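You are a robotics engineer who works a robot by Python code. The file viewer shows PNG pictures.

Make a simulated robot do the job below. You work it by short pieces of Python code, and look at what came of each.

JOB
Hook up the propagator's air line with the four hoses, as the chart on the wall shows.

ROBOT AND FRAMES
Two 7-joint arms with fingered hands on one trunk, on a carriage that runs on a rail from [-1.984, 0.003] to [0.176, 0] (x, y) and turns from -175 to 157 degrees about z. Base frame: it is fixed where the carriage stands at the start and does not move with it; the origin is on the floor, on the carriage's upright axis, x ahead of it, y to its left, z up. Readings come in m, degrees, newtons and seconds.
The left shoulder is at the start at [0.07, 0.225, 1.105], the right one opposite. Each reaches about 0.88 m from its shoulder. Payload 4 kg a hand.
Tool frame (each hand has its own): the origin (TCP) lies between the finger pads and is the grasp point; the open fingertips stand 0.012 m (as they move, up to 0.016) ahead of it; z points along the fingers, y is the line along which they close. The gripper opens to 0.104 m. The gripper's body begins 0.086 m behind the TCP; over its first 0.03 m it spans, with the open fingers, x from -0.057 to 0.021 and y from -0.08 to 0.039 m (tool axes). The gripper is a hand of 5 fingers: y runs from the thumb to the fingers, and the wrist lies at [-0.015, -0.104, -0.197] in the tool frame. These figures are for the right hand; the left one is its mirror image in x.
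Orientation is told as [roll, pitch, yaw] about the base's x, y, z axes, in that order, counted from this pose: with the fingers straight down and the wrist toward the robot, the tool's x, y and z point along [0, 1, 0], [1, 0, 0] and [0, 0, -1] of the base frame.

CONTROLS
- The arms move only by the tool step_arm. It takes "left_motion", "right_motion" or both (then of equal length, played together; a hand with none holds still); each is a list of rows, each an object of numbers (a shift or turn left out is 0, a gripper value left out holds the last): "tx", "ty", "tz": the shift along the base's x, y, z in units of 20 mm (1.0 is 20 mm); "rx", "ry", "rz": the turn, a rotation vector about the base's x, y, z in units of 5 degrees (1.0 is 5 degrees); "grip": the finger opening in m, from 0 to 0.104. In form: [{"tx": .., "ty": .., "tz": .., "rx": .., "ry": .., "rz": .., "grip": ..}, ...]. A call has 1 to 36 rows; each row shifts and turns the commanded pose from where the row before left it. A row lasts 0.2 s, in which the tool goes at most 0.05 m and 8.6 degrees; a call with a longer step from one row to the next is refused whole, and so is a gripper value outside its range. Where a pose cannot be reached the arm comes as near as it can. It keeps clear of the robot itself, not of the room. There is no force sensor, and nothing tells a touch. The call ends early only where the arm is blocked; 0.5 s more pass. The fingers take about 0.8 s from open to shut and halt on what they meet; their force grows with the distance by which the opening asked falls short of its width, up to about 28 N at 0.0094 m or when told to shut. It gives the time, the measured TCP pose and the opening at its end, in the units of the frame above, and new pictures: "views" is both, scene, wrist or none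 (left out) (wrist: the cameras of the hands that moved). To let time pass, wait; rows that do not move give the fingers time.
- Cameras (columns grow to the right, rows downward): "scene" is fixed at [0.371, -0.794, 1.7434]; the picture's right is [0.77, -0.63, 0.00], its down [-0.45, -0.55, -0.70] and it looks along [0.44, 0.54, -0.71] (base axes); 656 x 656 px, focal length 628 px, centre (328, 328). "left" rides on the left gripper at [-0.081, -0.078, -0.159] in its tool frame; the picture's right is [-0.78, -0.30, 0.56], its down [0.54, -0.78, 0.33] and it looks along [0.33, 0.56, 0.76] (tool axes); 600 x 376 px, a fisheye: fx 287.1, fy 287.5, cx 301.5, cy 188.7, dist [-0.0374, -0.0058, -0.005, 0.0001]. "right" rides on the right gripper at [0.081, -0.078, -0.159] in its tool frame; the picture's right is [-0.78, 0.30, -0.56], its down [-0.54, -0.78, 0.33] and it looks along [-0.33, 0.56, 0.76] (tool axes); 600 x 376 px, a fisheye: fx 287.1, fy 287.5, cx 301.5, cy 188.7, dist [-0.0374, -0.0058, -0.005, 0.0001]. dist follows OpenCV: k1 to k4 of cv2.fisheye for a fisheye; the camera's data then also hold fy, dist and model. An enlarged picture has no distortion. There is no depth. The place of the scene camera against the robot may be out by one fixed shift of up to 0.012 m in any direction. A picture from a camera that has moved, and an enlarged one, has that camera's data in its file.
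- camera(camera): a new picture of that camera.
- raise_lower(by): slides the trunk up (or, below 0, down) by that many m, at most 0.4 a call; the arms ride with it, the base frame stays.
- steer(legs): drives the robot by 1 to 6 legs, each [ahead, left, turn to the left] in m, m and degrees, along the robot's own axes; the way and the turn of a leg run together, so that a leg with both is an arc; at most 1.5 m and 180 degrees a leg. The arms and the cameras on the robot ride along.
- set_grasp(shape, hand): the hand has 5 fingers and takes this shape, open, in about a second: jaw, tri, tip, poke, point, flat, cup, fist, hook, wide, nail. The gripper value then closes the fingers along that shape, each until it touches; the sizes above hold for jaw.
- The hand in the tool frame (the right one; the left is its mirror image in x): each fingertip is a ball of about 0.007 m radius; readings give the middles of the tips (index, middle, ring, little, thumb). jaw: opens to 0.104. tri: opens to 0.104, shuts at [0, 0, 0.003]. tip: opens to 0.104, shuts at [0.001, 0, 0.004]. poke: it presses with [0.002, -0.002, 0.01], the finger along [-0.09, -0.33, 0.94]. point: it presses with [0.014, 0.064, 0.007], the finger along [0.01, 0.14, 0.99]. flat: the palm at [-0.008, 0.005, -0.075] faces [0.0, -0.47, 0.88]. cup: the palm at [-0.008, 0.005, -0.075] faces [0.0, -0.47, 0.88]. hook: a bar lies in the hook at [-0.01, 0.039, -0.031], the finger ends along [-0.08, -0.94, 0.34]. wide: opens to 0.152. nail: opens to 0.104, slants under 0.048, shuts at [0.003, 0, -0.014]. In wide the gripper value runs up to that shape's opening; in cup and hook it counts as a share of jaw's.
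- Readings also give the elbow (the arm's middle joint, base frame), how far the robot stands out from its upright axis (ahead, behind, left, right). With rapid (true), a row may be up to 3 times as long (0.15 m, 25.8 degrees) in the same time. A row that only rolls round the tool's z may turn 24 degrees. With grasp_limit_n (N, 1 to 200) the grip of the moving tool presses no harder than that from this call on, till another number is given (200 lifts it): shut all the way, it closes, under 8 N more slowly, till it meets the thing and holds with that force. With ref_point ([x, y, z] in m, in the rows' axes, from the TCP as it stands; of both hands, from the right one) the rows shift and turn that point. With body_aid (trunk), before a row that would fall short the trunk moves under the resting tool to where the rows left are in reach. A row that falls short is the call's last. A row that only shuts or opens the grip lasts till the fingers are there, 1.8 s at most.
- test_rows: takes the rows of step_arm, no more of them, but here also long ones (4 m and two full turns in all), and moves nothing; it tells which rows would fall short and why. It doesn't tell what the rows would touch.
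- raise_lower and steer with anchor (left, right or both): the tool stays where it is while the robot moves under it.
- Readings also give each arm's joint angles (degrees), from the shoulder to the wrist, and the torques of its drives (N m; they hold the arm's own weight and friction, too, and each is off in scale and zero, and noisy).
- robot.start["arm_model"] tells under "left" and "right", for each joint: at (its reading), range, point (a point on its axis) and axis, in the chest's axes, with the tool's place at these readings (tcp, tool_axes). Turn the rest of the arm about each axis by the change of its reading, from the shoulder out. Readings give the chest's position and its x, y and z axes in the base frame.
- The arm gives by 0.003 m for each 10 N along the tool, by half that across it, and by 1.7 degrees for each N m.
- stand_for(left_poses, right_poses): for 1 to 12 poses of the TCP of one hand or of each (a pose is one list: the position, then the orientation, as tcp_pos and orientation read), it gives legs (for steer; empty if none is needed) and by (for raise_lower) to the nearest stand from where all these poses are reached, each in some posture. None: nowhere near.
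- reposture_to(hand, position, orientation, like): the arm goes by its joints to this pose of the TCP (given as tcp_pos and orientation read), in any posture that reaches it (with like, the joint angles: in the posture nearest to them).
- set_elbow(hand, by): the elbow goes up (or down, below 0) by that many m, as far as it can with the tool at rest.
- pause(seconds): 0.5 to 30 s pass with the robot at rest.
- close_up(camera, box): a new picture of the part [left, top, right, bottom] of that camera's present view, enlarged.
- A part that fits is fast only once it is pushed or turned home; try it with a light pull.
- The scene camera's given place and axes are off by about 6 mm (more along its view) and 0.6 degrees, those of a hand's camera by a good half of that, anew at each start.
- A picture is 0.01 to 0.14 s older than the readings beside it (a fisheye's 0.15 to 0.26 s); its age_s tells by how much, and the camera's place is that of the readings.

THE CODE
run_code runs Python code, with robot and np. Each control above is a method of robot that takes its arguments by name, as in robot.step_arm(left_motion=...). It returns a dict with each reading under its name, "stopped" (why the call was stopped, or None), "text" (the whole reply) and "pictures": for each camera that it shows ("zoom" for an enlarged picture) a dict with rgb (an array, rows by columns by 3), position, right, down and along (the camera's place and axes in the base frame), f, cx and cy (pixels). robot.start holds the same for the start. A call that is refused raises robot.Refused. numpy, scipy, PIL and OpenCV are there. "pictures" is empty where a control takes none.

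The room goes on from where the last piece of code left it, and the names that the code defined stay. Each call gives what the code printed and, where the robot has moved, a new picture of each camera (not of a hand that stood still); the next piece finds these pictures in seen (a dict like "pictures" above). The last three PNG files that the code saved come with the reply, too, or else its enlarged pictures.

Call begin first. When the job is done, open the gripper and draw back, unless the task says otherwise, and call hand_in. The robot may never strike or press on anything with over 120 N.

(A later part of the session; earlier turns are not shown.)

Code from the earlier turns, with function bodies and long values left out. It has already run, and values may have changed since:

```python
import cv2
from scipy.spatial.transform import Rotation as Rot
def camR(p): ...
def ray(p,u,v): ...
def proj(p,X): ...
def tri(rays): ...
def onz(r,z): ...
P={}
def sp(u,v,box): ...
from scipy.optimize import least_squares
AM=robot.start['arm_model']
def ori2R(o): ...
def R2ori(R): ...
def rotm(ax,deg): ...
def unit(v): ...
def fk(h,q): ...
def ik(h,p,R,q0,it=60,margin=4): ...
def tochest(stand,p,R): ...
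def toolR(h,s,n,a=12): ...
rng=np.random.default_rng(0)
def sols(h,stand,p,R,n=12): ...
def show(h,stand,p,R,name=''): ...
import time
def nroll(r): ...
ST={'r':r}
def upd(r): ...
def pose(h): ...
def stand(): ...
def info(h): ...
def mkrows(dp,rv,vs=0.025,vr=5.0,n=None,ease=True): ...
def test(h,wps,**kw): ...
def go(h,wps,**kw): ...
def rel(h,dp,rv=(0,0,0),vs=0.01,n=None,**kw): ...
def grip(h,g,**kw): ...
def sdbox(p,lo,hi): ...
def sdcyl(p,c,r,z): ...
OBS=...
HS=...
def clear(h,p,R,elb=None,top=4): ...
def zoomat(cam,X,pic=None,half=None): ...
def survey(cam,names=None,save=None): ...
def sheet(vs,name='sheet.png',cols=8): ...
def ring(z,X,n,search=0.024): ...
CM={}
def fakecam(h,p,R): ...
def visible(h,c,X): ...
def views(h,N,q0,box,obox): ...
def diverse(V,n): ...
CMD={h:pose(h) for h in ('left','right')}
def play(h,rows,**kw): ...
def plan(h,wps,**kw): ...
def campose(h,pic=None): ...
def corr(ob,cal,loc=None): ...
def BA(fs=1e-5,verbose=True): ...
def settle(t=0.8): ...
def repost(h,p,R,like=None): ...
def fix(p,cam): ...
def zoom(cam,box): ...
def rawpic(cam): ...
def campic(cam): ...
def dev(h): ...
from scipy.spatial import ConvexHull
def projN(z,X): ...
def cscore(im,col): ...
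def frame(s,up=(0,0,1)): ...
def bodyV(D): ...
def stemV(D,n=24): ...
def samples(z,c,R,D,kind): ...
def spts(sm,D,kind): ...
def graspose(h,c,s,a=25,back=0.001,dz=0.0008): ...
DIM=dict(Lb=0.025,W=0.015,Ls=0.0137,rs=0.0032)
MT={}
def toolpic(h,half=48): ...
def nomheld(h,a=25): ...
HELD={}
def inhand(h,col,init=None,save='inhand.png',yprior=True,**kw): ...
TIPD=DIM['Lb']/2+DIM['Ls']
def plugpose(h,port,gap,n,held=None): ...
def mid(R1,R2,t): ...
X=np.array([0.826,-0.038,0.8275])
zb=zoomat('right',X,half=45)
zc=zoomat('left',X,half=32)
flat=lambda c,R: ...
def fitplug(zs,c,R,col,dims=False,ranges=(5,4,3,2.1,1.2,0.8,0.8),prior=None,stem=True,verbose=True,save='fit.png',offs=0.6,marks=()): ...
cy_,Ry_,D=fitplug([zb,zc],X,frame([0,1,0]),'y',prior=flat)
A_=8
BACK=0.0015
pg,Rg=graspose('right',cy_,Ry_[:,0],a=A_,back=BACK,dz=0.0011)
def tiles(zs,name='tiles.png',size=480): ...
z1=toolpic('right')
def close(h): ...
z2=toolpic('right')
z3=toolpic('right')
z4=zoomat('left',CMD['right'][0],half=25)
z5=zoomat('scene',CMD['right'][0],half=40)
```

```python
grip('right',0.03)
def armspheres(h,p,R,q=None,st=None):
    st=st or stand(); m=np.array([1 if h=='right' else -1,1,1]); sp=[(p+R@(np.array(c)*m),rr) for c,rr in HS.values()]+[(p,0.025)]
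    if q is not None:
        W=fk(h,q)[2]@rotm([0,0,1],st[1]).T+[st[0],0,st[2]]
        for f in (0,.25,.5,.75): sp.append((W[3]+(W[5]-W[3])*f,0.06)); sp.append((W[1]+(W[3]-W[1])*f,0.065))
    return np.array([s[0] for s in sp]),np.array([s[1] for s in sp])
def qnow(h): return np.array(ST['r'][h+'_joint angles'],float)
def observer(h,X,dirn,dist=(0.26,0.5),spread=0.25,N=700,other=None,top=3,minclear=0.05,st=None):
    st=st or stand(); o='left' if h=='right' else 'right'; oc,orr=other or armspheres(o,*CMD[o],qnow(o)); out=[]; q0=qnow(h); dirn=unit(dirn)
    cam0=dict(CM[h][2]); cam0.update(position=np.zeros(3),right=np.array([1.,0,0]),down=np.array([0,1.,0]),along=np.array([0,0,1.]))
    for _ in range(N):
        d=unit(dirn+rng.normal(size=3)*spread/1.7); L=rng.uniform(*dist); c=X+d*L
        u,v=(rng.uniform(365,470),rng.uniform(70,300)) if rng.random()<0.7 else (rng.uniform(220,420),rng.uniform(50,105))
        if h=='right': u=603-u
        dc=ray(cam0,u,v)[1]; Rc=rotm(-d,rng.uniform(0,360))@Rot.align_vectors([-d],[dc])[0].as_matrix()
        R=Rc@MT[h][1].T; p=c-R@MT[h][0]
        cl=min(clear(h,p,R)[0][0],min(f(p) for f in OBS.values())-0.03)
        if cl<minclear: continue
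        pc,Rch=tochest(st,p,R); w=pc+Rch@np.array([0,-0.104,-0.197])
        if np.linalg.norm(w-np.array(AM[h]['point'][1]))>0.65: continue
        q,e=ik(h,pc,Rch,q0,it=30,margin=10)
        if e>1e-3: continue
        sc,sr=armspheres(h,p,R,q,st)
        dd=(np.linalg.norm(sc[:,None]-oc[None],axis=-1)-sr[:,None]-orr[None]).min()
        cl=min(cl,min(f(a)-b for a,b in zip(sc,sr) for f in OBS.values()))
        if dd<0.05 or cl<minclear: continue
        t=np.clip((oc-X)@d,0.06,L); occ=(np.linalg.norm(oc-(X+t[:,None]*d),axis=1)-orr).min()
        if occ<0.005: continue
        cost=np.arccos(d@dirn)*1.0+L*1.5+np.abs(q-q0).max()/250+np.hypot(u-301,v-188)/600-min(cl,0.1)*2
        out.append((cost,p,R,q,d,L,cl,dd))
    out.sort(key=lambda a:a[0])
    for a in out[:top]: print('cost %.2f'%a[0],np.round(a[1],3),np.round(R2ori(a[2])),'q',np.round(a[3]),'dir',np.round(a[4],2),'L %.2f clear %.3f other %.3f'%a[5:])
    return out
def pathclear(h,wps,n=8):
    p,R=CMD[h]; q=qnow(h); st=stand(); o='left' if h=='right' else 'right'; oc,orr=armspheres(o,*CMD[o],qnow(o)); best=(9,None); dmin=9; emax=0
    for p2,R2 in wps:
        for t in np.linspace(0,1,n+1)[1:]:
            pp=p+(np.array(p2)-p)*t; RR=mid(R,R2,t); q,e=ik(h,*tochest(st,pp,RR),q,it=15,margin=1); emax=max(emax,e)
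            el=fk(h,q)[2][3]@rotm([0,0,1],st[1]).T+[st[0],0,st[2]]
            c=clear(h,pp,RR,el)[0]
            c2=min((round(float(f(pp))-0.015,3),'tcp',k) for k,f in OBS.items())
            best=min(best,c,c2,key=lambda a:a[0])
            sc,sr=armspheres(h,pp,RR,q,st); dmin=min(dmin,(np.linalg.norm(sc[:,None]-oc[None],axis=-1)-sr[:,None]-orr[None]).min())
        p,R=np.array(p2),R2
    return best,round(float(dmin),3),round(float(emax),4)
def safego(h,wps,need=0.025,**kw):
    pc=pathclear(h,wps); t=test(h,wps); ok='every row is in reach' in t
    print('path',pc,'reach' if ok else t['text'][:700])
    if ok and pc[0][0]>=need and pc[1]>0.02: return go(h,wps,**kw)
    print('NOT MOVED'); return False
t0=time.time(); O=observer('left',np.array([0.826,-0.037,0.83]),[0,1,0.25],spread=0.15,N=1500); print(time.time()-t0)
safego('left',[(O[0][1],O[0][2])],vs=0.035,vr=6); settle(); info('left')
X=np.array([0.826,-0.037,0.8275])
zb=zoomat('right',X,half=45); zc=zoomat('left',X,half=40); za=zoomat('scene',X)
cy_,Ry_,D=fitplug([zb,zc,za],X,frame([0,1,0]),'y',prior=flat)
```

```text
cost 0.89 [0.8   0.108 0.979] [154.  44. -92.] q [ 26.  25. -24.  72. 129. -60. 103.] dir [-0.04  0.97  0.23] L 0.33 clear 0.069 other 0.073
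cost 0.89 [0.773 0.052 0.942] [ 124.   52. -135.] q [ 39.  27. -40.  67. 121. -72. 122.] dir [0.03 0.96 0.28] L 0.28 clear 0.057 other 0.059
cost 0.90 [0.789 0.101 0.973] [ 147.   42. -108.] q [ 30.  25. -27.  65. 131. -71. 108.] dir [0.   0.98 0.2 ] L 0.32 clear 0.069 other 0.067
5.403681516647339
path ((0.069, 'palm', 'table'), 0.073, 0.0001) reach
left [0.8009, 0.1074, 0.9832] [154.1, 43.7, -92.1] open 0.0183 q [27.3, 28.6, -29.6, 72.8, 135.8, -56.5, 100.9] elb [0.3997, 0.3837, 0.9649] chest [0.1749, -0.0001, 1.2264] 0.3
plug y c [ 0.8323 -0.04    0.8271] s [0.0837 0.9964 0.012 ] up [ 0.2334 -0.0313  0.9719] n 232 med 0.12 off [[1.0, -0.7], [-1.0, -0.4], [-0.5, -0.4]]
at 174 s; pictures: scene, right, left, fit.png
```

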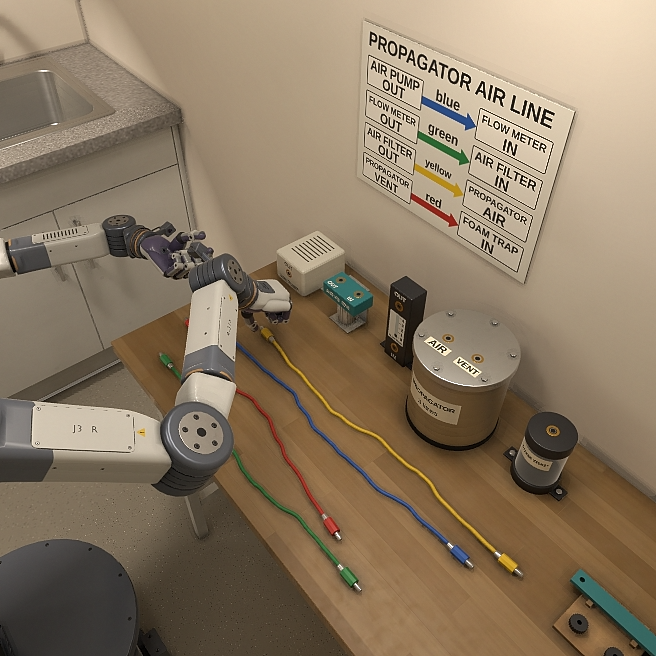

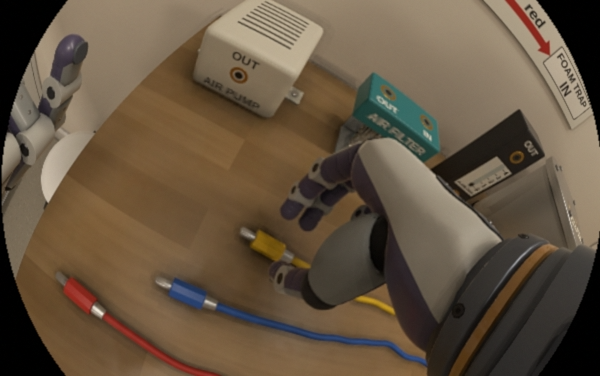

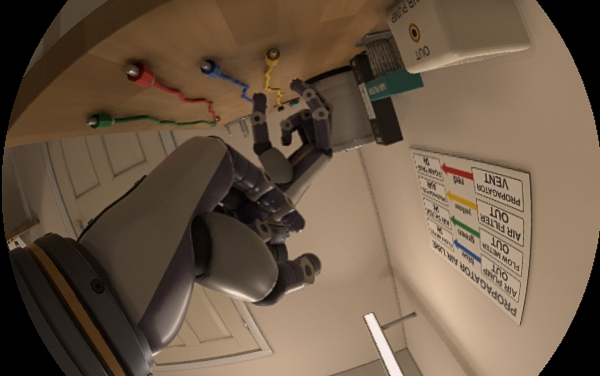

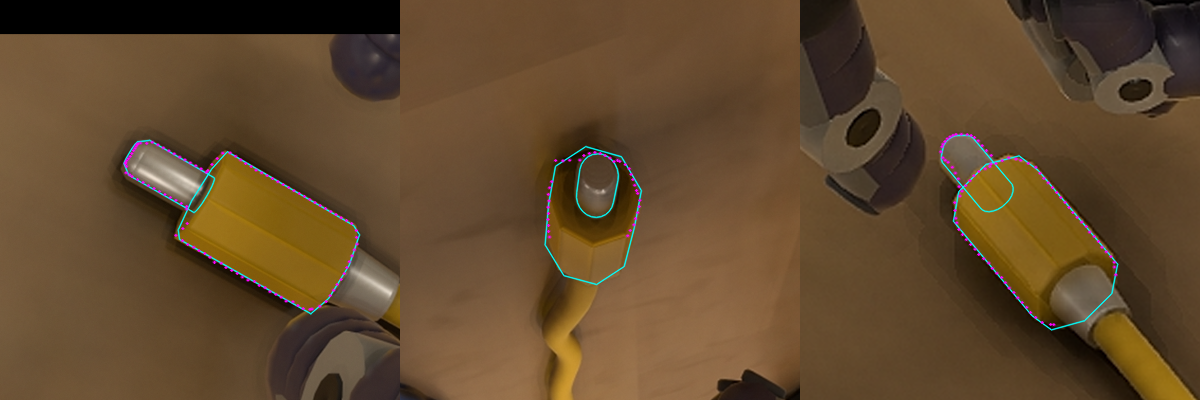

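```python
def upright(z):
    up=np.array([-(np.array(z['down'])[2]),np.array(z['right'])[2]]); ang=np.degrees(np.arctan2(up[1],up[0]))
    H=z['rgb'].shape[0]; d=dict(z); d['rgb']=cv2.warpAffine(z['rgb'],cv2.getRotationMatrix2D((H/2,H/2),ang,1),(H,H)); return d
PIN=np.array([0,0.0,0.003])
def graspose(h,c,s,a=3,beta=5,back=0.0015,zc=0.8272):
    s=unit([s[0],s[1],0]); R=toolR(h,s,[0,0,-1],a); yv=R[:,1]
    R=rotm(np.cross(yv,[0,0,1]),beta)@R
    return np.array([c[0],c[1],zc])-s*back-R@PIN,R
pg,Rg=graspose('right',cy_,Ry_[:,0]); print(pg,R2ori(Rg),Rg[:,1])
grip('right',0.024)
go('right',[(pg+[0,0,0.025],Rg)],vs=0.012,vr=4);go('right',[(pg+[0,0,0.008],Rg)],vs=0.01); go('right',[(pg+[0,0,0.001],Rg)],vs=0.003); settle(); dev('right'); info('right'); print(ST['r']['right_fingertips'])
z1=toolpic('right'); z2=zoomat('left',cy_,half=30)
play('right',[{'grip':0.019},{},{}]); rel('right',[0,0,-0.001]); play('right',[{'grip':0.0135},{},{}]); settle(0.6); print(ST['r']['right_fingertips'],ST['r']['right_opening'])
z3=toolpic('right'); z4=zoomat('left',cy_,half=30)
play('right',[{'grip':0.010},{},{}]); settle(0.6); print(ST['r']['right_fingertips'],ST['r']['right_opening']); dev('right')
z5=toolpic('right'); z6=zoomat('left',cy_,half=30)
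tiles([z1,z3,z5]+[upright(z) for z in(z2,z4,z6)])
```

```text
[ 0.8319 -0.0417  0.8302] [ 3.     -5.     -4.8041] [ 0.9927 -0.0834  0.0872]
right read-cmd [ 0.4 -1.   3.4] [ 0.31  0.17 -0.17] cam-cmd [-0.6 -0.6  2. ] [ 0.49  0.16 -0.24]
right [0.8323, -0.0427, 0.8346] [3.3, -4.8, -5.0] open 0.0232 q [53.9, 18.1, -70.9, 79.0, 18.5, -67.6, 69.3] elb [0.5147, -0.3147, 1.0362] chest [0.1735, 0.0004, 1.2247] 0.3
[[0.0094, 0.0187, 0.0037], [-0.0091, 0.019, 0.0046], [-0.0254, -0.007, -0.0558], [-0.0369, -0.008, -0.0624], [-0.001, -0.0202, 0.0027]]
[[0.0078, 0.0129, 0.0039], [-0.009, 0.014, 0.0024], [-0.0241, -0.0045, -0.0647], [-0.0376, -0.0058, -0.0701], [-0.0002, -0.013, 0.0019]] 0.0161
[[0.0088, 0.0113, 0.0035], [-0.0073, 0.0134, 0.0024], [-0.0251, -0.0039, -0.0663], [-0.0376, -0.0058, -0.0701], [-0.0005, -0.0112, 0.002]] 0.0144
right read-cmd [-0.6 -0.1  2.3] [ 0.5   0.06 -0.25] cam-cmd [-0.9  2.1  1.5] [ 0.54  0.01 -0.31]
at 184 s; pictures: scene, right, tiles.png
```

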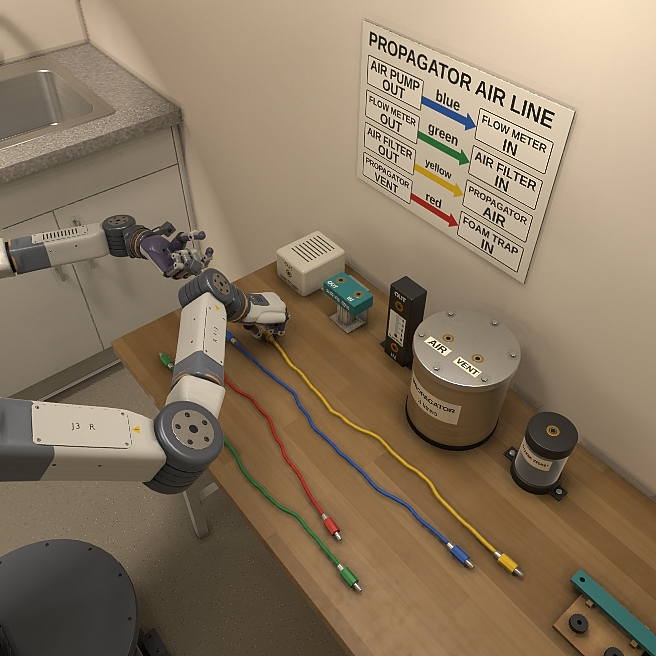

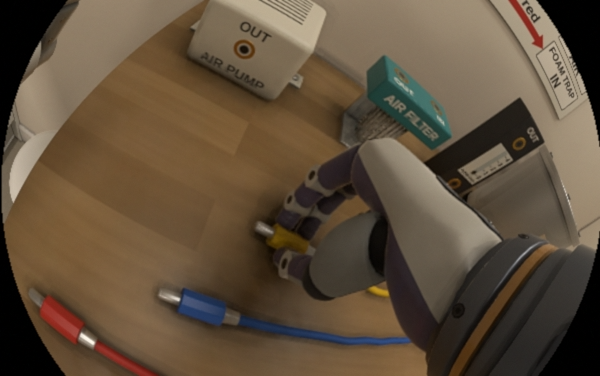

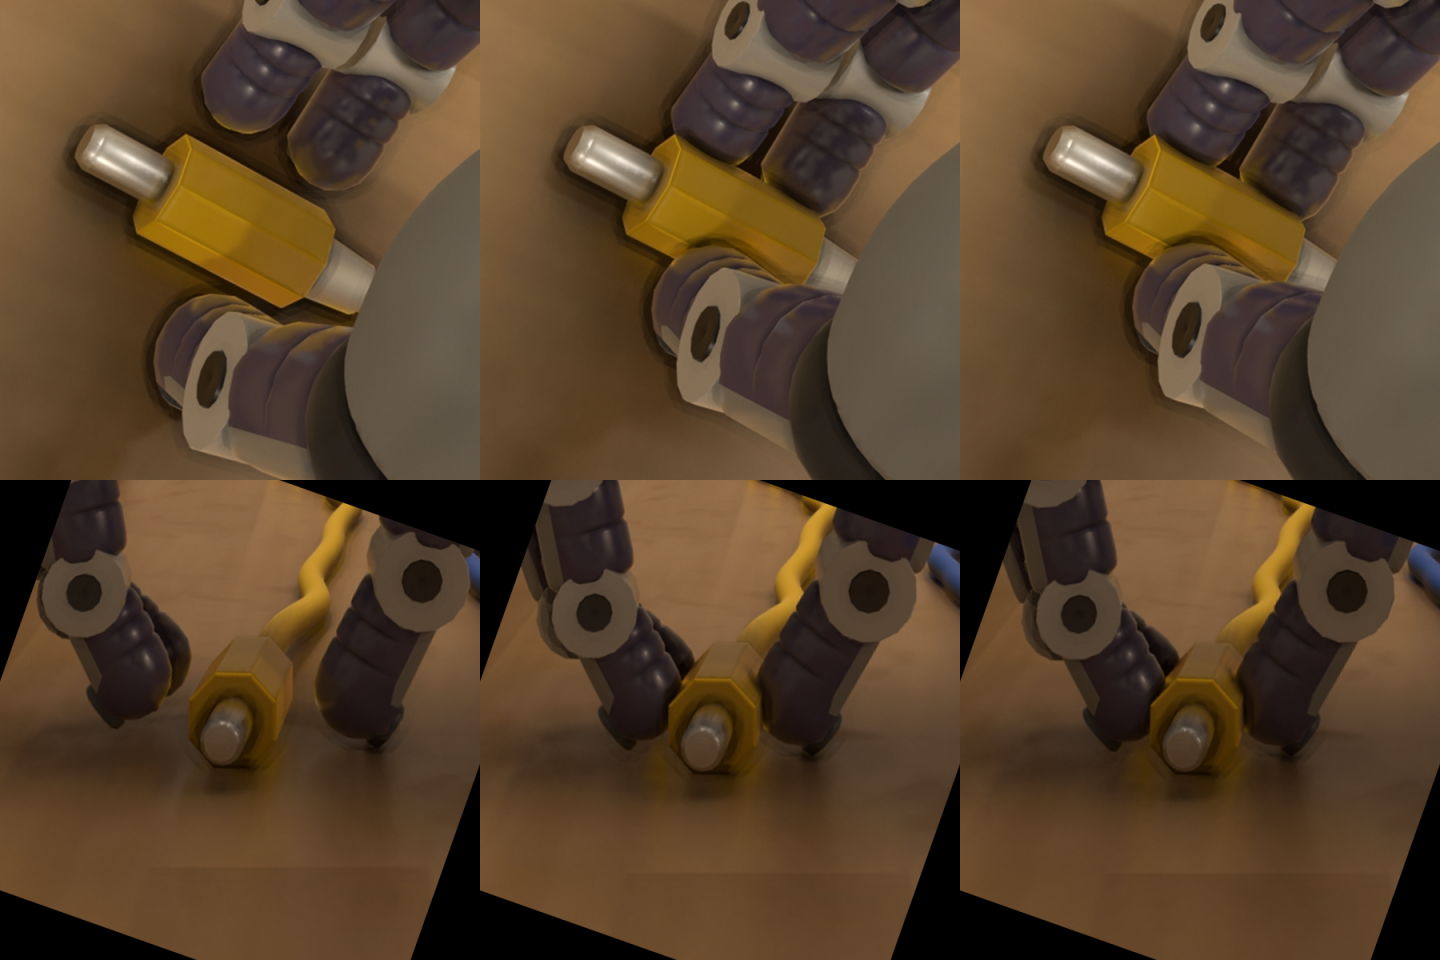

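```python
rel('right',[0,0,0.008],vs=0.004); settle(0.8); print(ST['r']['right_fingertips'],ST['r']['right_opening'])
z1=toolpic('right'); z2=zoomat('left',cy_+[0,0,0.005],half=30)
rel('right',[0,0,0.017],vs=0.006); settle(0.8); print(ST['r']['right_fingertips'],ST['r']['right_opening'])
z3=toolpic('right'); z4=zoomat('left',cy_+[0,0,0.02],half=30)
settle(5); print(ST['r']['right_fingertips'],ST['r']['right_opening'])
z5=toolpic('right'); z6=zoomat('left',cy_+[0,0,0.02],half=30)
tiles([z1,z3,z5]+[upright(z) for z in(z2,z4,z6)])
```

```text
[[0.0092, 0.0128, 0.0035], [-0.0073, 0.0134, 0.0024], [-0.0251, -0.0039, -0.0663], [-0.0376, -0.0058, -0.0701], [0.0004, -0.0132, 0.0018]] 0.0142
[[0.0092, 0.0128, 0.0035], [-0.009, 0.0137, 0.0033], [-0.0251, -0.0039, -0.0663], [-0.0376, -0.0058, -0.0701], [0.0004, -0.012, 0.0019]] 0.0142
[[0.0092, 0.0128, 0.0035], [-0.009, 0.0137, 0.0033], [-0.0251, -0.0039, -0.0663], [-0.0376, -0.0058, -0.0701], [0.0012, -0.0131, 0.0016]] 0.0142
at 192 s; pictures: scene, right, tiles.png
```

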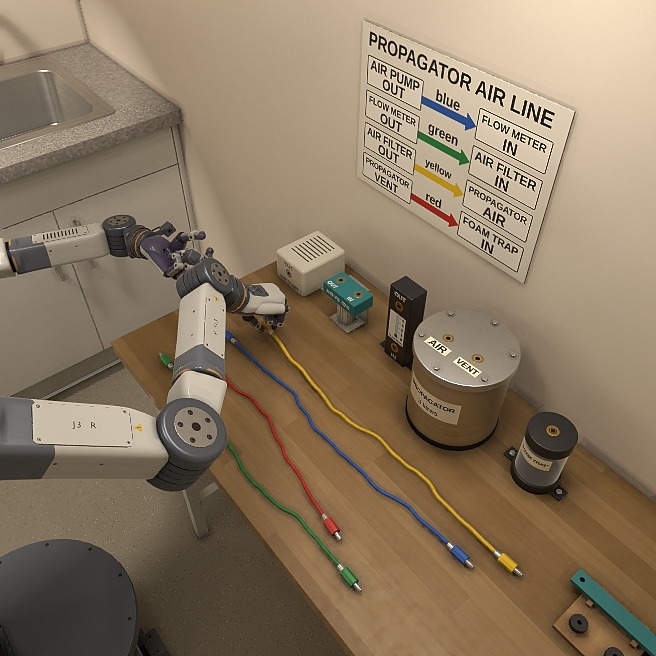

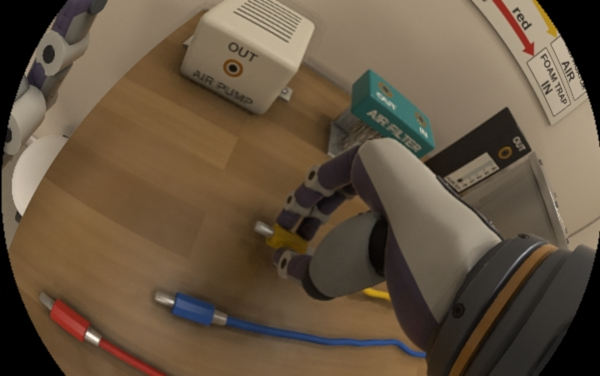

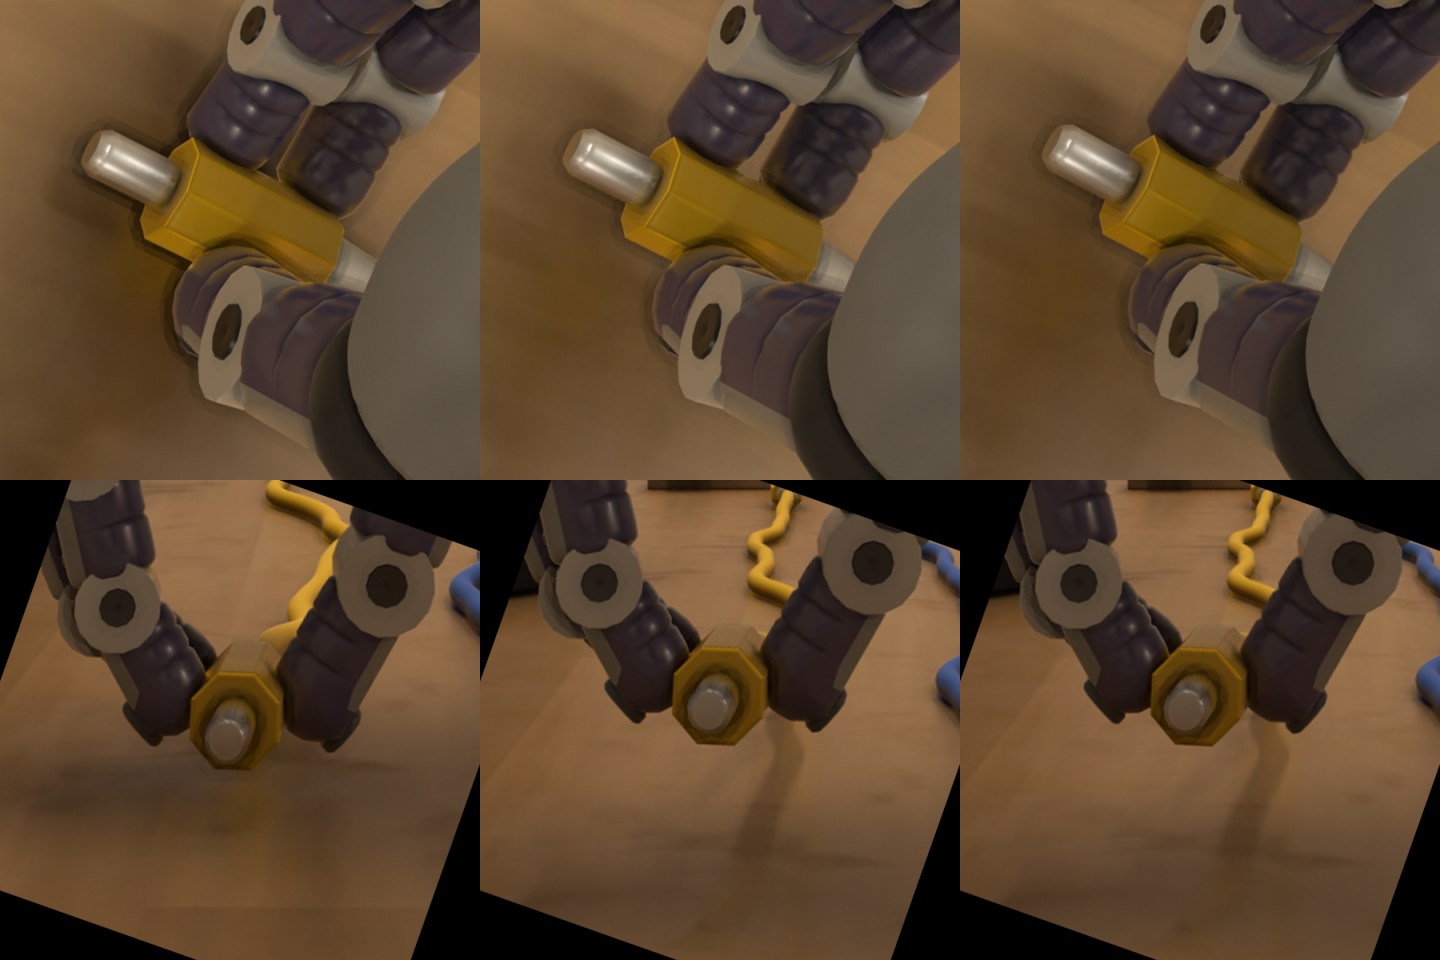

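```python
c0=Rg.T@(np.array([cy_[0],cy_[1],0.8275])-(pg+[0,0,0.002])); HELD['right']=(c0,Rg.T@frame([Ry_[0,0],Ry_[1,0],0])); print(HELD['right'])
pA,RA=plugpose('right','AIR',0.02,[1,0.1,0]); print(pA,R2ori(RA),clear('right',*plugpose('right','AIR',-0.0137,[1,0.1,0])))
qA,e=ik('right',*tochest(stand(),pA,RA),[60,70,-70,80,40,10,-30]); print(qA,e)
O=observer('left',P['AIR']+[0,0,0.01],[-0.45,0.85,0.35],spread=0.25,N=2500,other=armspheres('right',pA,RA,qA),dist=(0.28,0.5))
wps=[([0.84,-0.10,0.98],Rg),([0.87,-0.24,1.08],mid(Rg,RA,0.5)),([0.93,-0.35,1.08],RA),(pA+[0,0,0.01],RA)]
safego('right',wps,need=0.01,vs=0.028,vr=5.5); settle(0.6); info('right'); print(ST['r']['right_fingertips'])
z1=toolpic('right'); z2=zoomat('scene',P['AIR']+[0,0,0.02]); tiles([z1,z2])
```

```text
(array([ 0.0014, -0.0001,  0.0048]), array([[ 0.9986,  0.0046,  0.0521],
       [ 0.    , -0.9962,  0.0872],
       [ 0.0523, -0.087 , -0.9948]]))
[ 0.9648 -0.3771  1.0484] [-87.       0.      95.7106] [(-0.01, 'pip1', 'prop'), (-0.009, 'thb', 'prop'), (-0.001, 'thb2', 'prop'), (0.01, 'kn1', 'prop')]
[ 72.5048  49.4462 -86.5474  47.1012   9.7863  46.0282 -16.7568] 8.121670455220776e-06
cost 0.64 [ 0.816 -0.294  1.06 ] [-114.   42.  -18.] q [ 57.  -8. -61.  54.  91. -19.  89.] dir [-0.45  0.82  0.34] L 0.32 clear 0.098 other 0.055
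cost 0.69 [ 0.819 -0.282  1.054] [-116.   38.  -25.] q [ 54. -12. -48.  46. 106. -31.  59.] dir [-0.4   0.87  0.3 ] L 0.32 clear 0.098 other 0.064
cost 0.70 [ 0.785 -0.27   1.052] [-104.   35.  -26.] q [ 55.  -7. -52.  54. 100. -37.  62.] dir [-0.43  0.83  0.36] L 0.34 clear 0.125 other 0.089
path ((0.033, 'pip1', 'prop'), 0.054, 0.0) reach
right [0.9641, -0.3782, 1.0583] [-86.9, -0.1, 95.7] open 0.0094 q [68.0, 49.5, -73.3, 48.6, -4.2, 45.0, -9.2] elb [0.4653, -0.4684, 1.1383] chest [0.1753, 0.0001, 1.2242] 0.3
[[0.0086, 0.0116, 0.0043], [-0.0078, 0.0124, 0.0046], [-0.0246, -0.0071, -0.0543], [-0.036, -0.0092, -0.0619], [0.0001, -0.0128, 0.0027]]
at 200 s; pictures: scene, right, tiles.png
```

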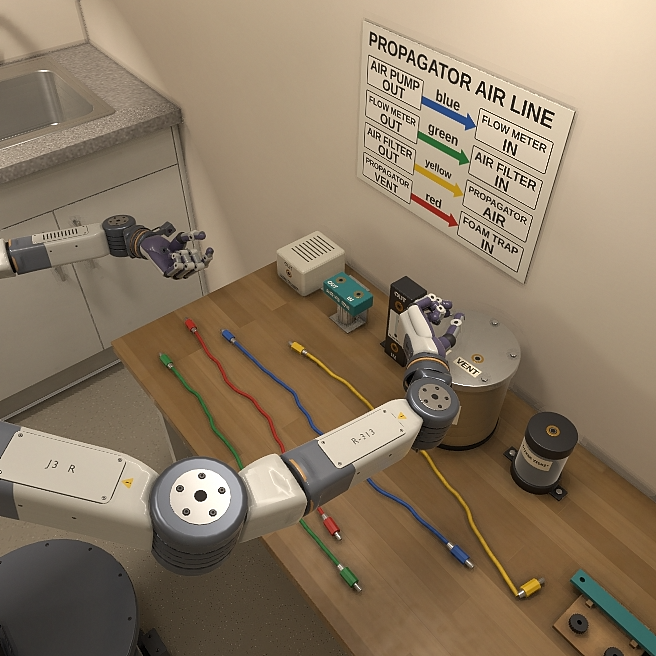

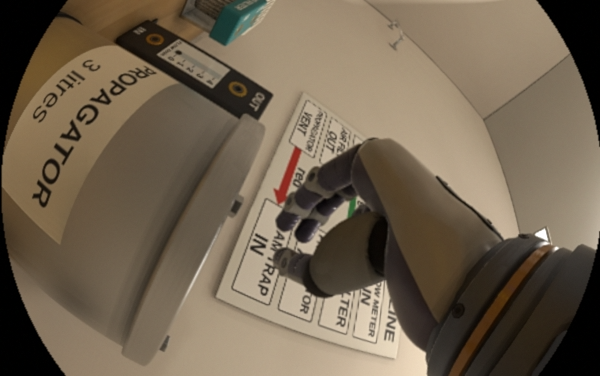

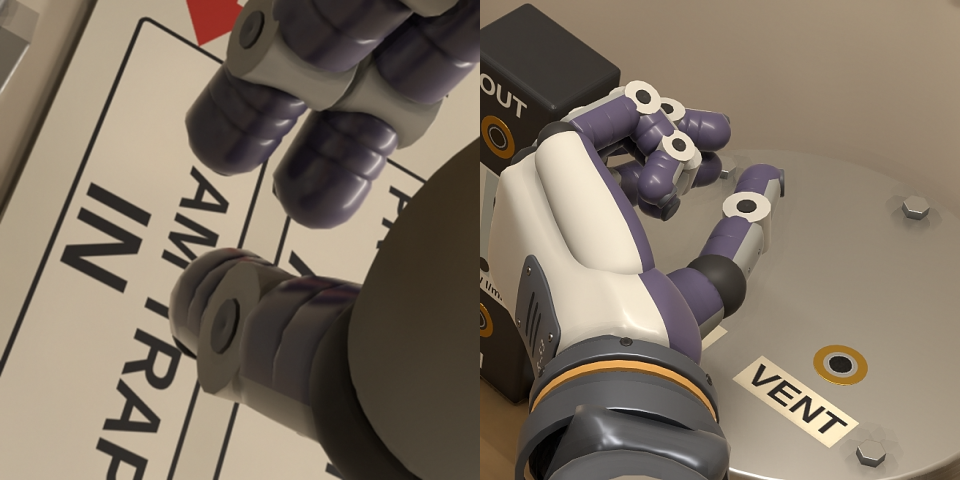

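```python
grip('right',0.03)
Rn=toolR('right',[0,1,0],[0,0,-1],10)
safego('right',[([0.88,-0.38,1.09],RA),([0.76,-0.45,1.05],mid(Rn,RA,0.3))],need=0.02,vs=0.03); settle()
z1=zoom('scene',[480,535,600,655]); z2=zoomat('right',[0.82,-0.69,0.83],half=40); z3=zoomat('scene',[0.84,-0.12,0.83])
tiles([z for z in (z1,z2,z3) if z is not None],size=600)
```

```text
path ((0.038, 'pip1', 'prop'), 0.32, 0.0142) reach
at 209 s; pictures: scene, right, tiles.png
```

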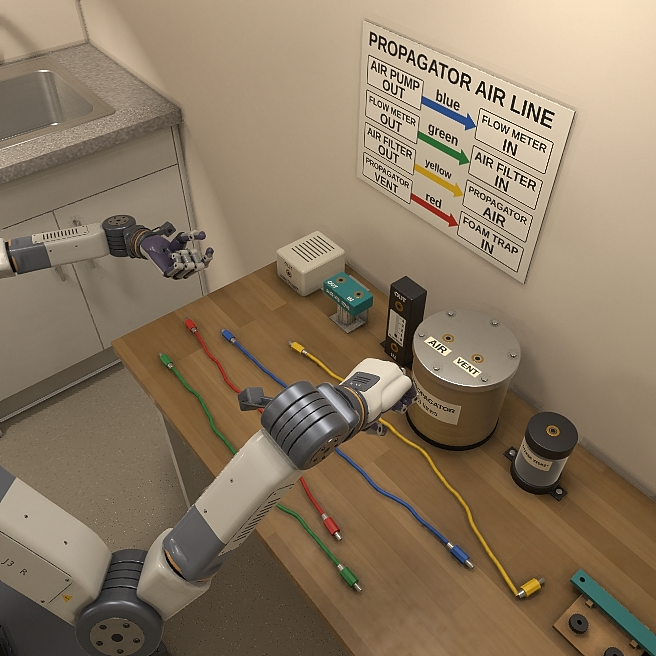

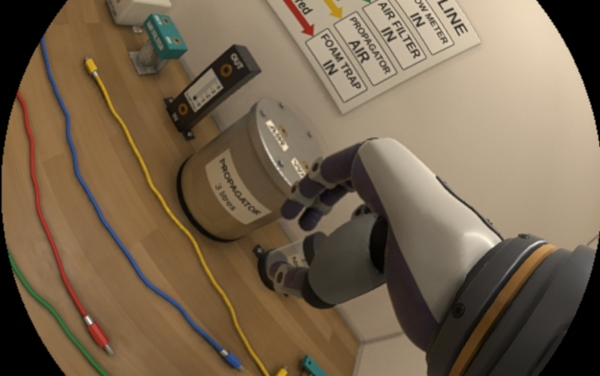

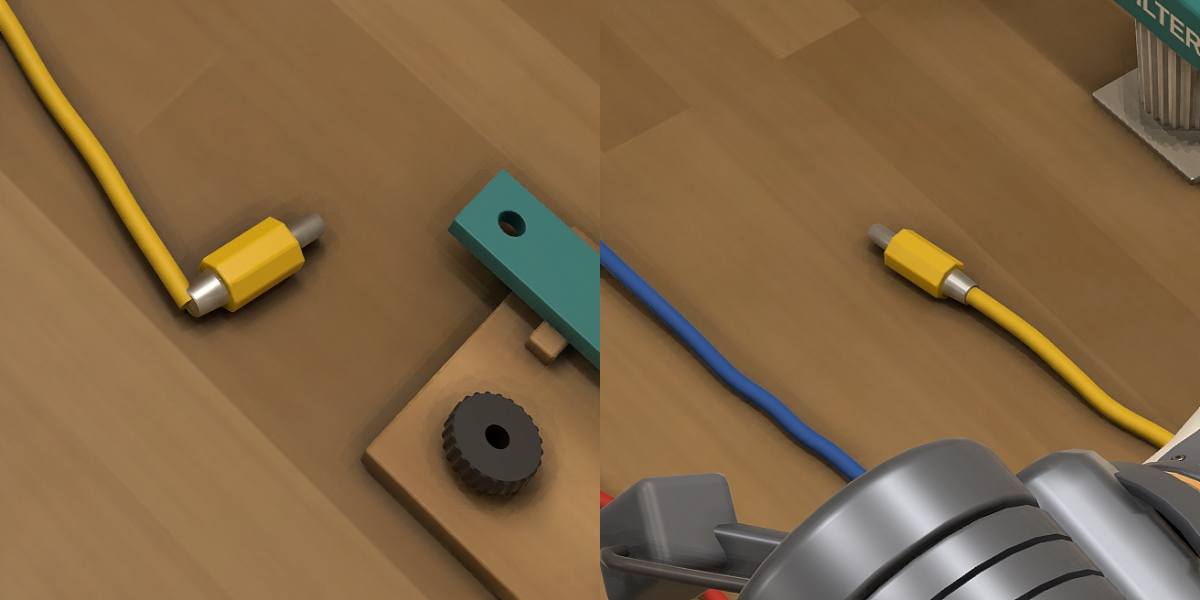

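```python
def flatp(c,R): return [(c[2]-0.8275)/0.0007,R[2,0]/0.03,R[2,1]/0.1]
def fromscene(tip,tail):
    s=campic('scene'); a=onz(ray(s,*tip),0.8275); b=onz(ray(s,*tail),0.8275); d=unit(a-b); return a-d*TIPD,frame(d)
def zpt(z,tip,tail,k=1):
    a=onz(ray(z,tip[0]*k,tip[1]*k),0.8275); b=onz(ray(z,tail[0]*k,tail[1]*k),0.8275); d=unit(a-b); return a-d*TIPD,frame(d)
cy_,Ry_=zpt(z3,(274,231),(372,294),656/600); print(cy_,Ry_[:,0])
cy_,Ry_,_=fitplug([z3],cy_,Ry_,'y',prior=flatp)
pg,Rg=graspose('right',cy_,Ry_[:,0])
safego('right',[(pg+[-0.02,-0.03,0.15],Rg),(pg+[0,0,0.035],Rg)],need=0.01); grip('right',0.024); settle()
zb=zoomat('right',cy_,half=45); zc=zoomat('left',cy_,half=30)
cy_,Ry_,D=fitplug([zb,z3],cy_,Ry_,'y',prior=flatp)
zB=zoomat('left',[0.769,0.0066,0.83],half=30)
```

```text
[ 0.8583 -0.1106  0.8275] [-0.1849  0.9827  0.    ]
plug y c [ 0.8579 -0.1095  0.8275] s [-0.1791  0.9838  0.0017] up [0.0711 0.0113 0.9974] n 94 med 0.09 off [[-0.0, 0.0]] 
path ((0.03, 'tcp', 'table'), 0.122, 0.064) right hand would fall short: row 12, 13, 14, 16 (row 12: joint 5, 7 at its end (1 is at the shoulder); short by 0.013 m and 1.0 degrees; another posture of the arm reaches the last pose; with body_aid the robot looks for a place from which the rows are in reach)
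right fingertips at the last pose, as now bent (base frame): [[0.878, -0.098, 0.864], [0.881, -0.115, 0.863], [0.851, -0.141, 0.918], [0.851, -0.153, 0.924], [0.836, -0.115, 0.86]]
NOT MOVED
plug y c [ 0.8574 -0.1098  0.8278] s [-0.1731  0.9848  0.0158] up [0.1546 0.0113 0.9879] n 214 med 0.18 off [[-0.1, -0.0], [0.3, -0.1]]
at 211 s; pictures: scene, right, fit.png
```

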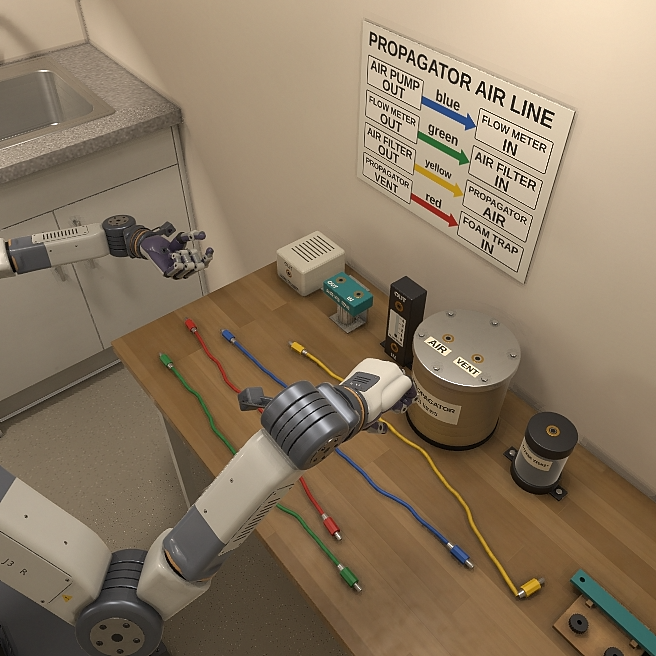

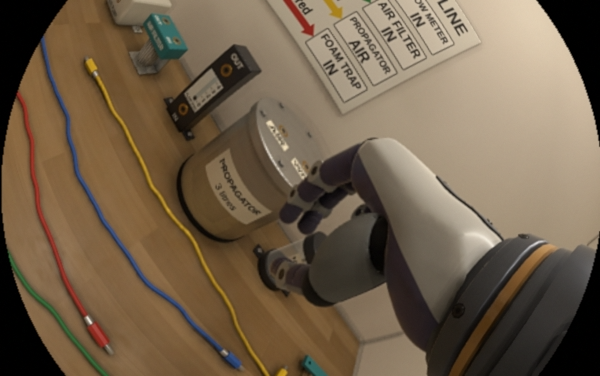

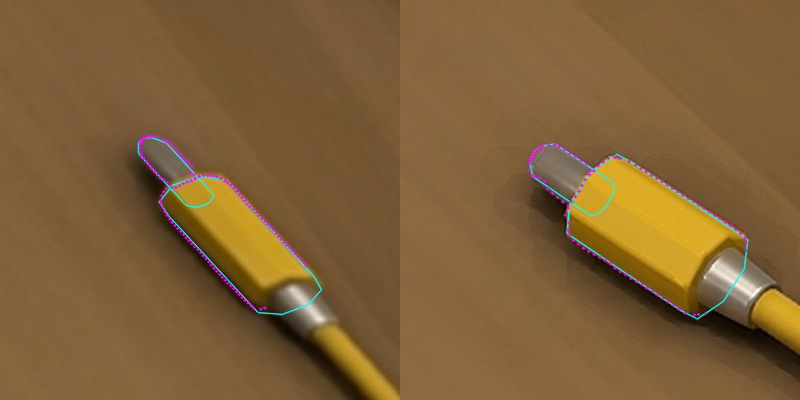

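```python
info('right')
pg,Rg=graspose('right',cy_,Ry_[:,0])
safego('right',[([0.70,-0.35,1.15],None if False else CMD['right'][1])])
repost('right',[0.74,-0.25,1.08],Rg,[70,40,-65,105,50,-80,50])
safego('right',[(pg+[-0.02,-0.03,0.15],Rg),(pg+[0,0,0.035],Rg)],need=0.01); settle(); info('right')
zb=zoomat('right',cy_,half=45); zc=zoomat('left',cy_,half=30)
cy_,Ry_,D=fitplug([zb,z3],cy_,Ry_,'y',prior=flatp)
```

```text
right [0.7595, -0.4519, 1.0503] [-16.1, -18.4, 25.8] open 0.0231 q [23.1, 35.9, 20.4, 103.8, -129.7, 80.7, 146.7] elb [0.3681, -0.4302, 0.9842] chest [0.1746, -0.0008, 1.2264] 0.3
path ((0.144, 'tcp', 'prop'), 0.32, 0.0001) reach
right [0.7399, -0.2495, 1.0794] [2.8, -5.2, 10.1] open 0.0231 q [62.0, 59.6, -48.0, 115.1, 60.4, -76.1, 38.5] elb [0.4145, -0.5096, 1.1527] chest [0.1745, -0.0009, 1.2264] 0.3
path ((0.03, 'tcp', 'table'), 0.121, 0.0) reach
right [0.8576, -0.1125, 0.8659] [3.0, -5.0, 10.0] open 0.0231 q [53.6, 27.5, -61.8, 79.7, 33.5, -56.7, 41.1] elb [0.5013, -0.3663, 1.0477] chest [0.1746, -0.0008, 1.2259] 0.3
plug y c [ 0.8579 -0.11    0.8276] s [-0.1803  0.9836  0.0059] up [0.084  0.0094 0.9964] n 184 med 0.09 off [[0.2, 0.1], [-0.3, -0.1]]
at 222 s; pictures: scene, right, fit.png
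```

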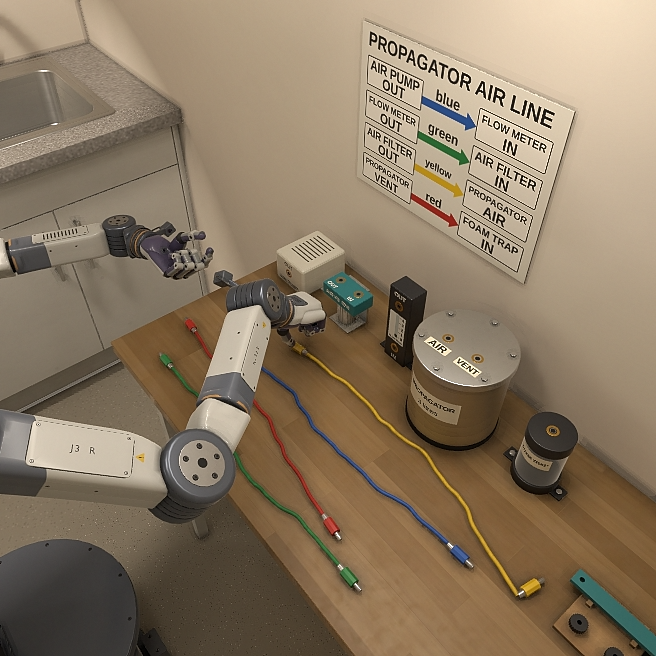

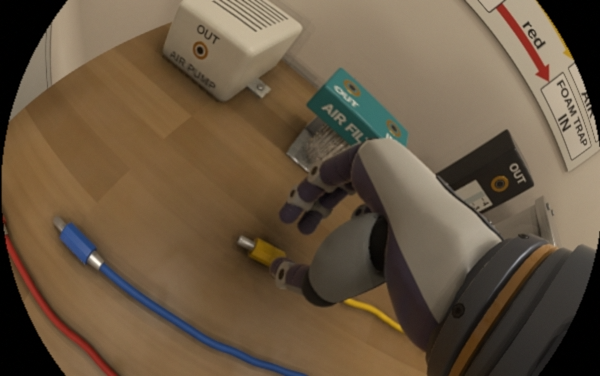

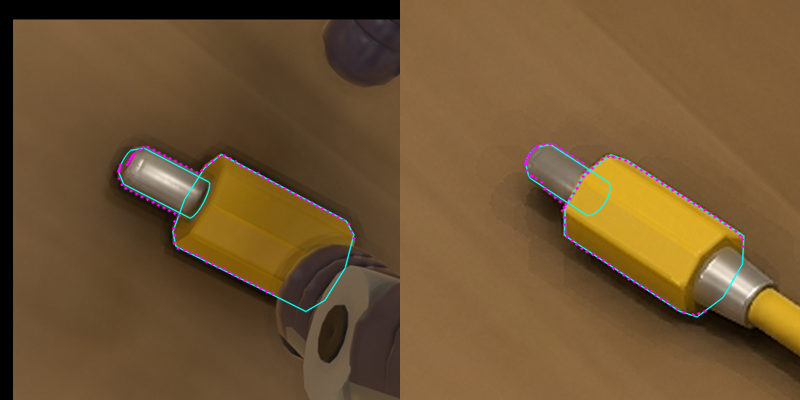

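```python
zs=[]
for sh in ('nail','jaw'):
    upd(robot.set_grasp(shape=sh,hand='left'))
    for g in (0.028,0.014):
        grip('left',g); settle(0.6); print(sh,g,ST['r']['left_fingertips'],ST['r']['left_opening'])
    zs.append(toolpic('left',70)); zs.append(zoomat('scene',CMD['left'][0],half=45))
upd(robot.set_grasp(shape='tri',hand='left')); grip('left',0.024); settle(0.6)
tiles([zs[0],zs[2],toolpic('left',70),zs[1],zs[3],zoomat('scene',CMD['left'][0],half=45)])
```

```text
nail 0.028 [[-0.0021, 0.0212, -0.014], [0.0088, -0.0041, -0.0469], [0.0252, -0.0066, -0.0553], [0.0376, -0.0082, -0.0611], [-0.0023, -0.0228, -0.015]] 0.0275
nail 0.014 [[-0.003, 0.0138, -0.014], [0.0088, -0.0041, -0.0469], [0.0252, -0.0066, -0.0553], [0.0362, -0.0078, -0.0622], [-0.0026, -0.0152, -0.0149]] 0.0139
jaw 0.028 [[-0.0065, 0.0213, 0.0039], [0.0103, 0.0206, 0.004], [0.0275, 0.0217, 0.0004], [0.0435, 0.0236, -0.0117], [0.0002, -0.0223, 0.0032]] 0.0269
jaw 0.014 [[-0.0058, 0.0141, 0.0039], [0.0113, 0.0153, 0.0044], [0.0274, 0.0147, 0.0], [0.0432, 0.0173, -0.013], [0.0003, -0.0161, 0.0025]] 0.0157
at 237 s; pictures: scene, left, tiles.png
```

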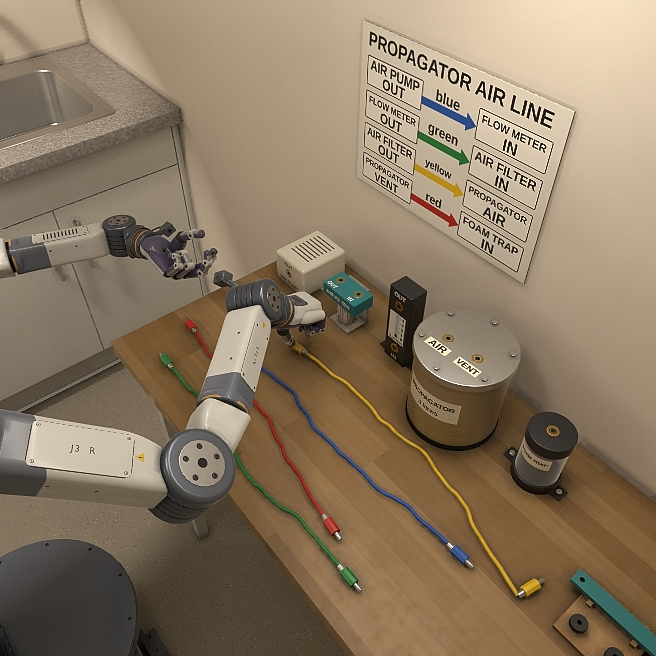

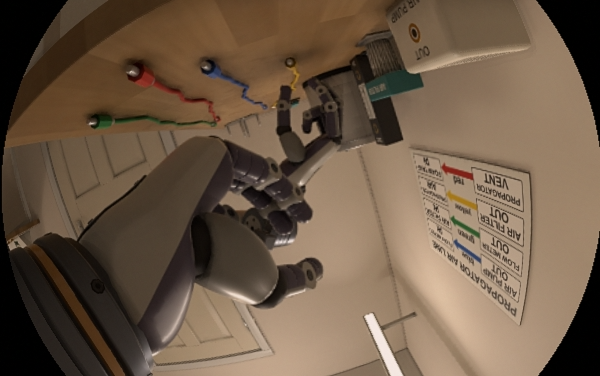

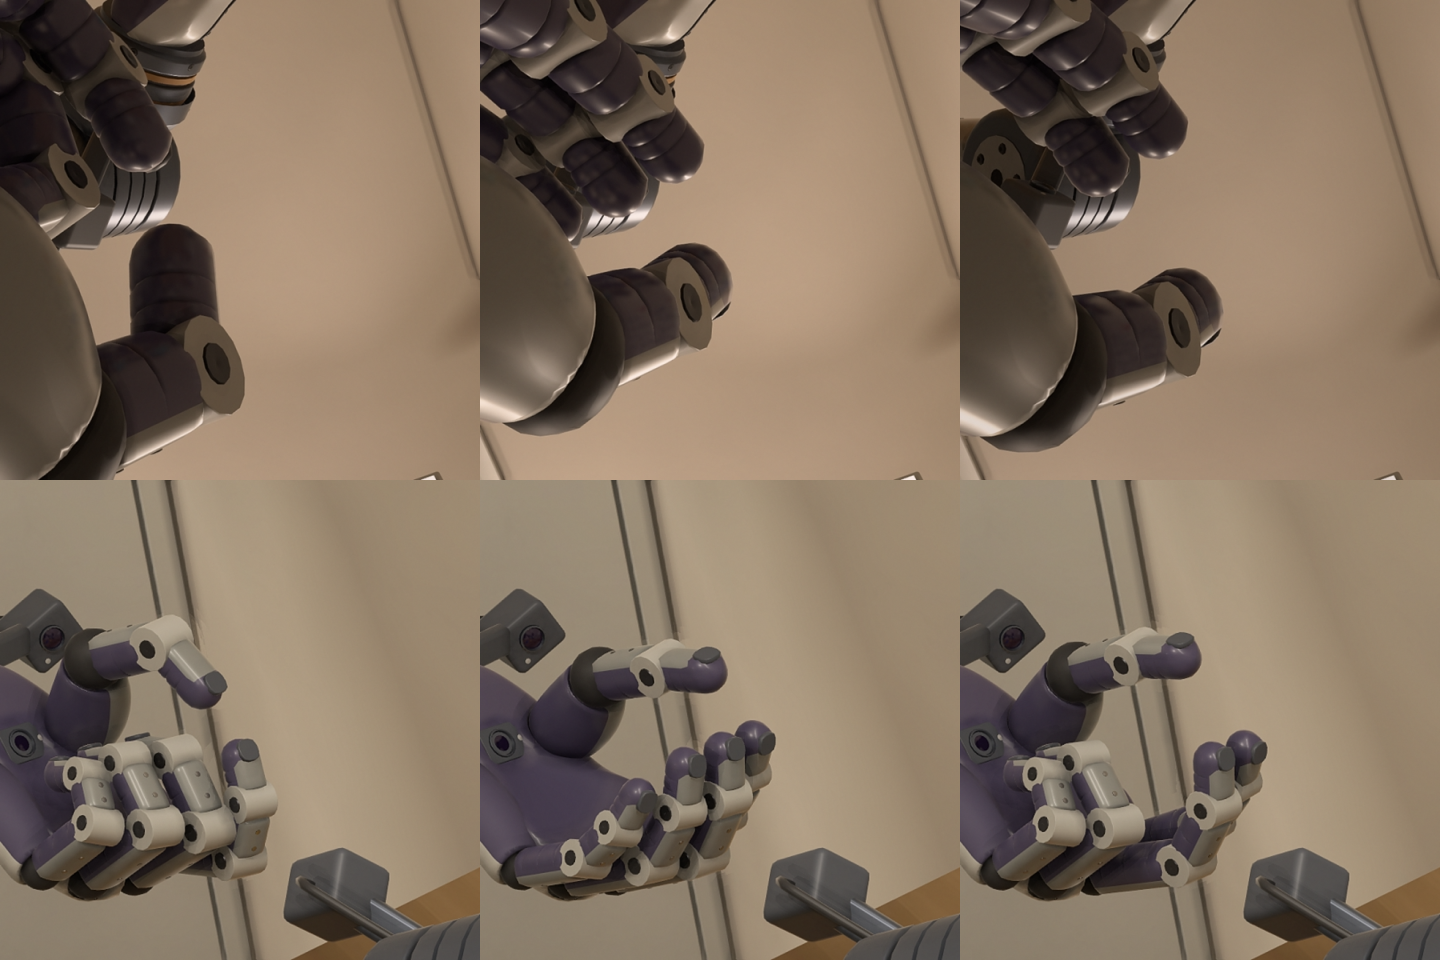

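```python
rel('right',[0,0,0.015]); upd(robot.set_grasp(shape='tip',hand='right')); grip('right',0.028)
def pick(h,col,c,R,a=28,back=0.0,zc=0.8272,beta=3,side=None):
    pg,Rg=graspose(h,c,R[:,0],a=a,beta=beta,back=back,zc=zc)
    go(h,[(pg+[0,0,0.03],Rg)],vs=0.012,vr=4); go(h,[(pg+[0,0,0.008],Rg)],vs=0.01); go(h,[(pg+[0,0,0.0007],Rg)],vs=0.003); settle(0.6); dev(h)
    z1=toolpic(h)
    play(h,[{'grip':0.019},{},{}]); rel(h,[0,0,-0.0007]); play(h,[{'grip':0.013},{},{'grip':0.0},{},{}]); settle(0.5); dev(h)
    print(ST['r'][h+'_fingertips'],ST['r'][h+'_opening']); z2=toolpic(h)
    s=unit([R[0,0],R[1,0],0]); HELD[h]=(Rg.T@(np.array([c[0],c[1],0.8275])-(pg+[0,0,0.001])),Rg.T@frame(s))
    tiles([z1,z2]+([upright(zoomat(side,c,half=30))] if side else []))
    return pg,Rg
pg,Rg=pick('right','y',cy_,Ry_,side='left')
```

```text
right read-cmd [-0.  -0.6  3. ] [-0.02  0.1  -0.09] cam-cmd [-1.   1.3  1.5] [ 0.17  0.07 -0.08]
right read-cmd [-0.7  0.4  1.4] [ 0.1   0.02 -0.28] cam-cmd [-1.9  2.   2.2] [ 0.11  0.06 -0.12]
[[0.0016, 0.0113, 0.0028], [-0.0076, -0.0035, -0.059], [-0.0251, -0.0038, -0.0656], [-0.0369, -0.0057, -0.0717], [0.0026, -0.0123, 0.002]] 0.0118
at 249 s; pictures: scene, right, tiles.png
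```

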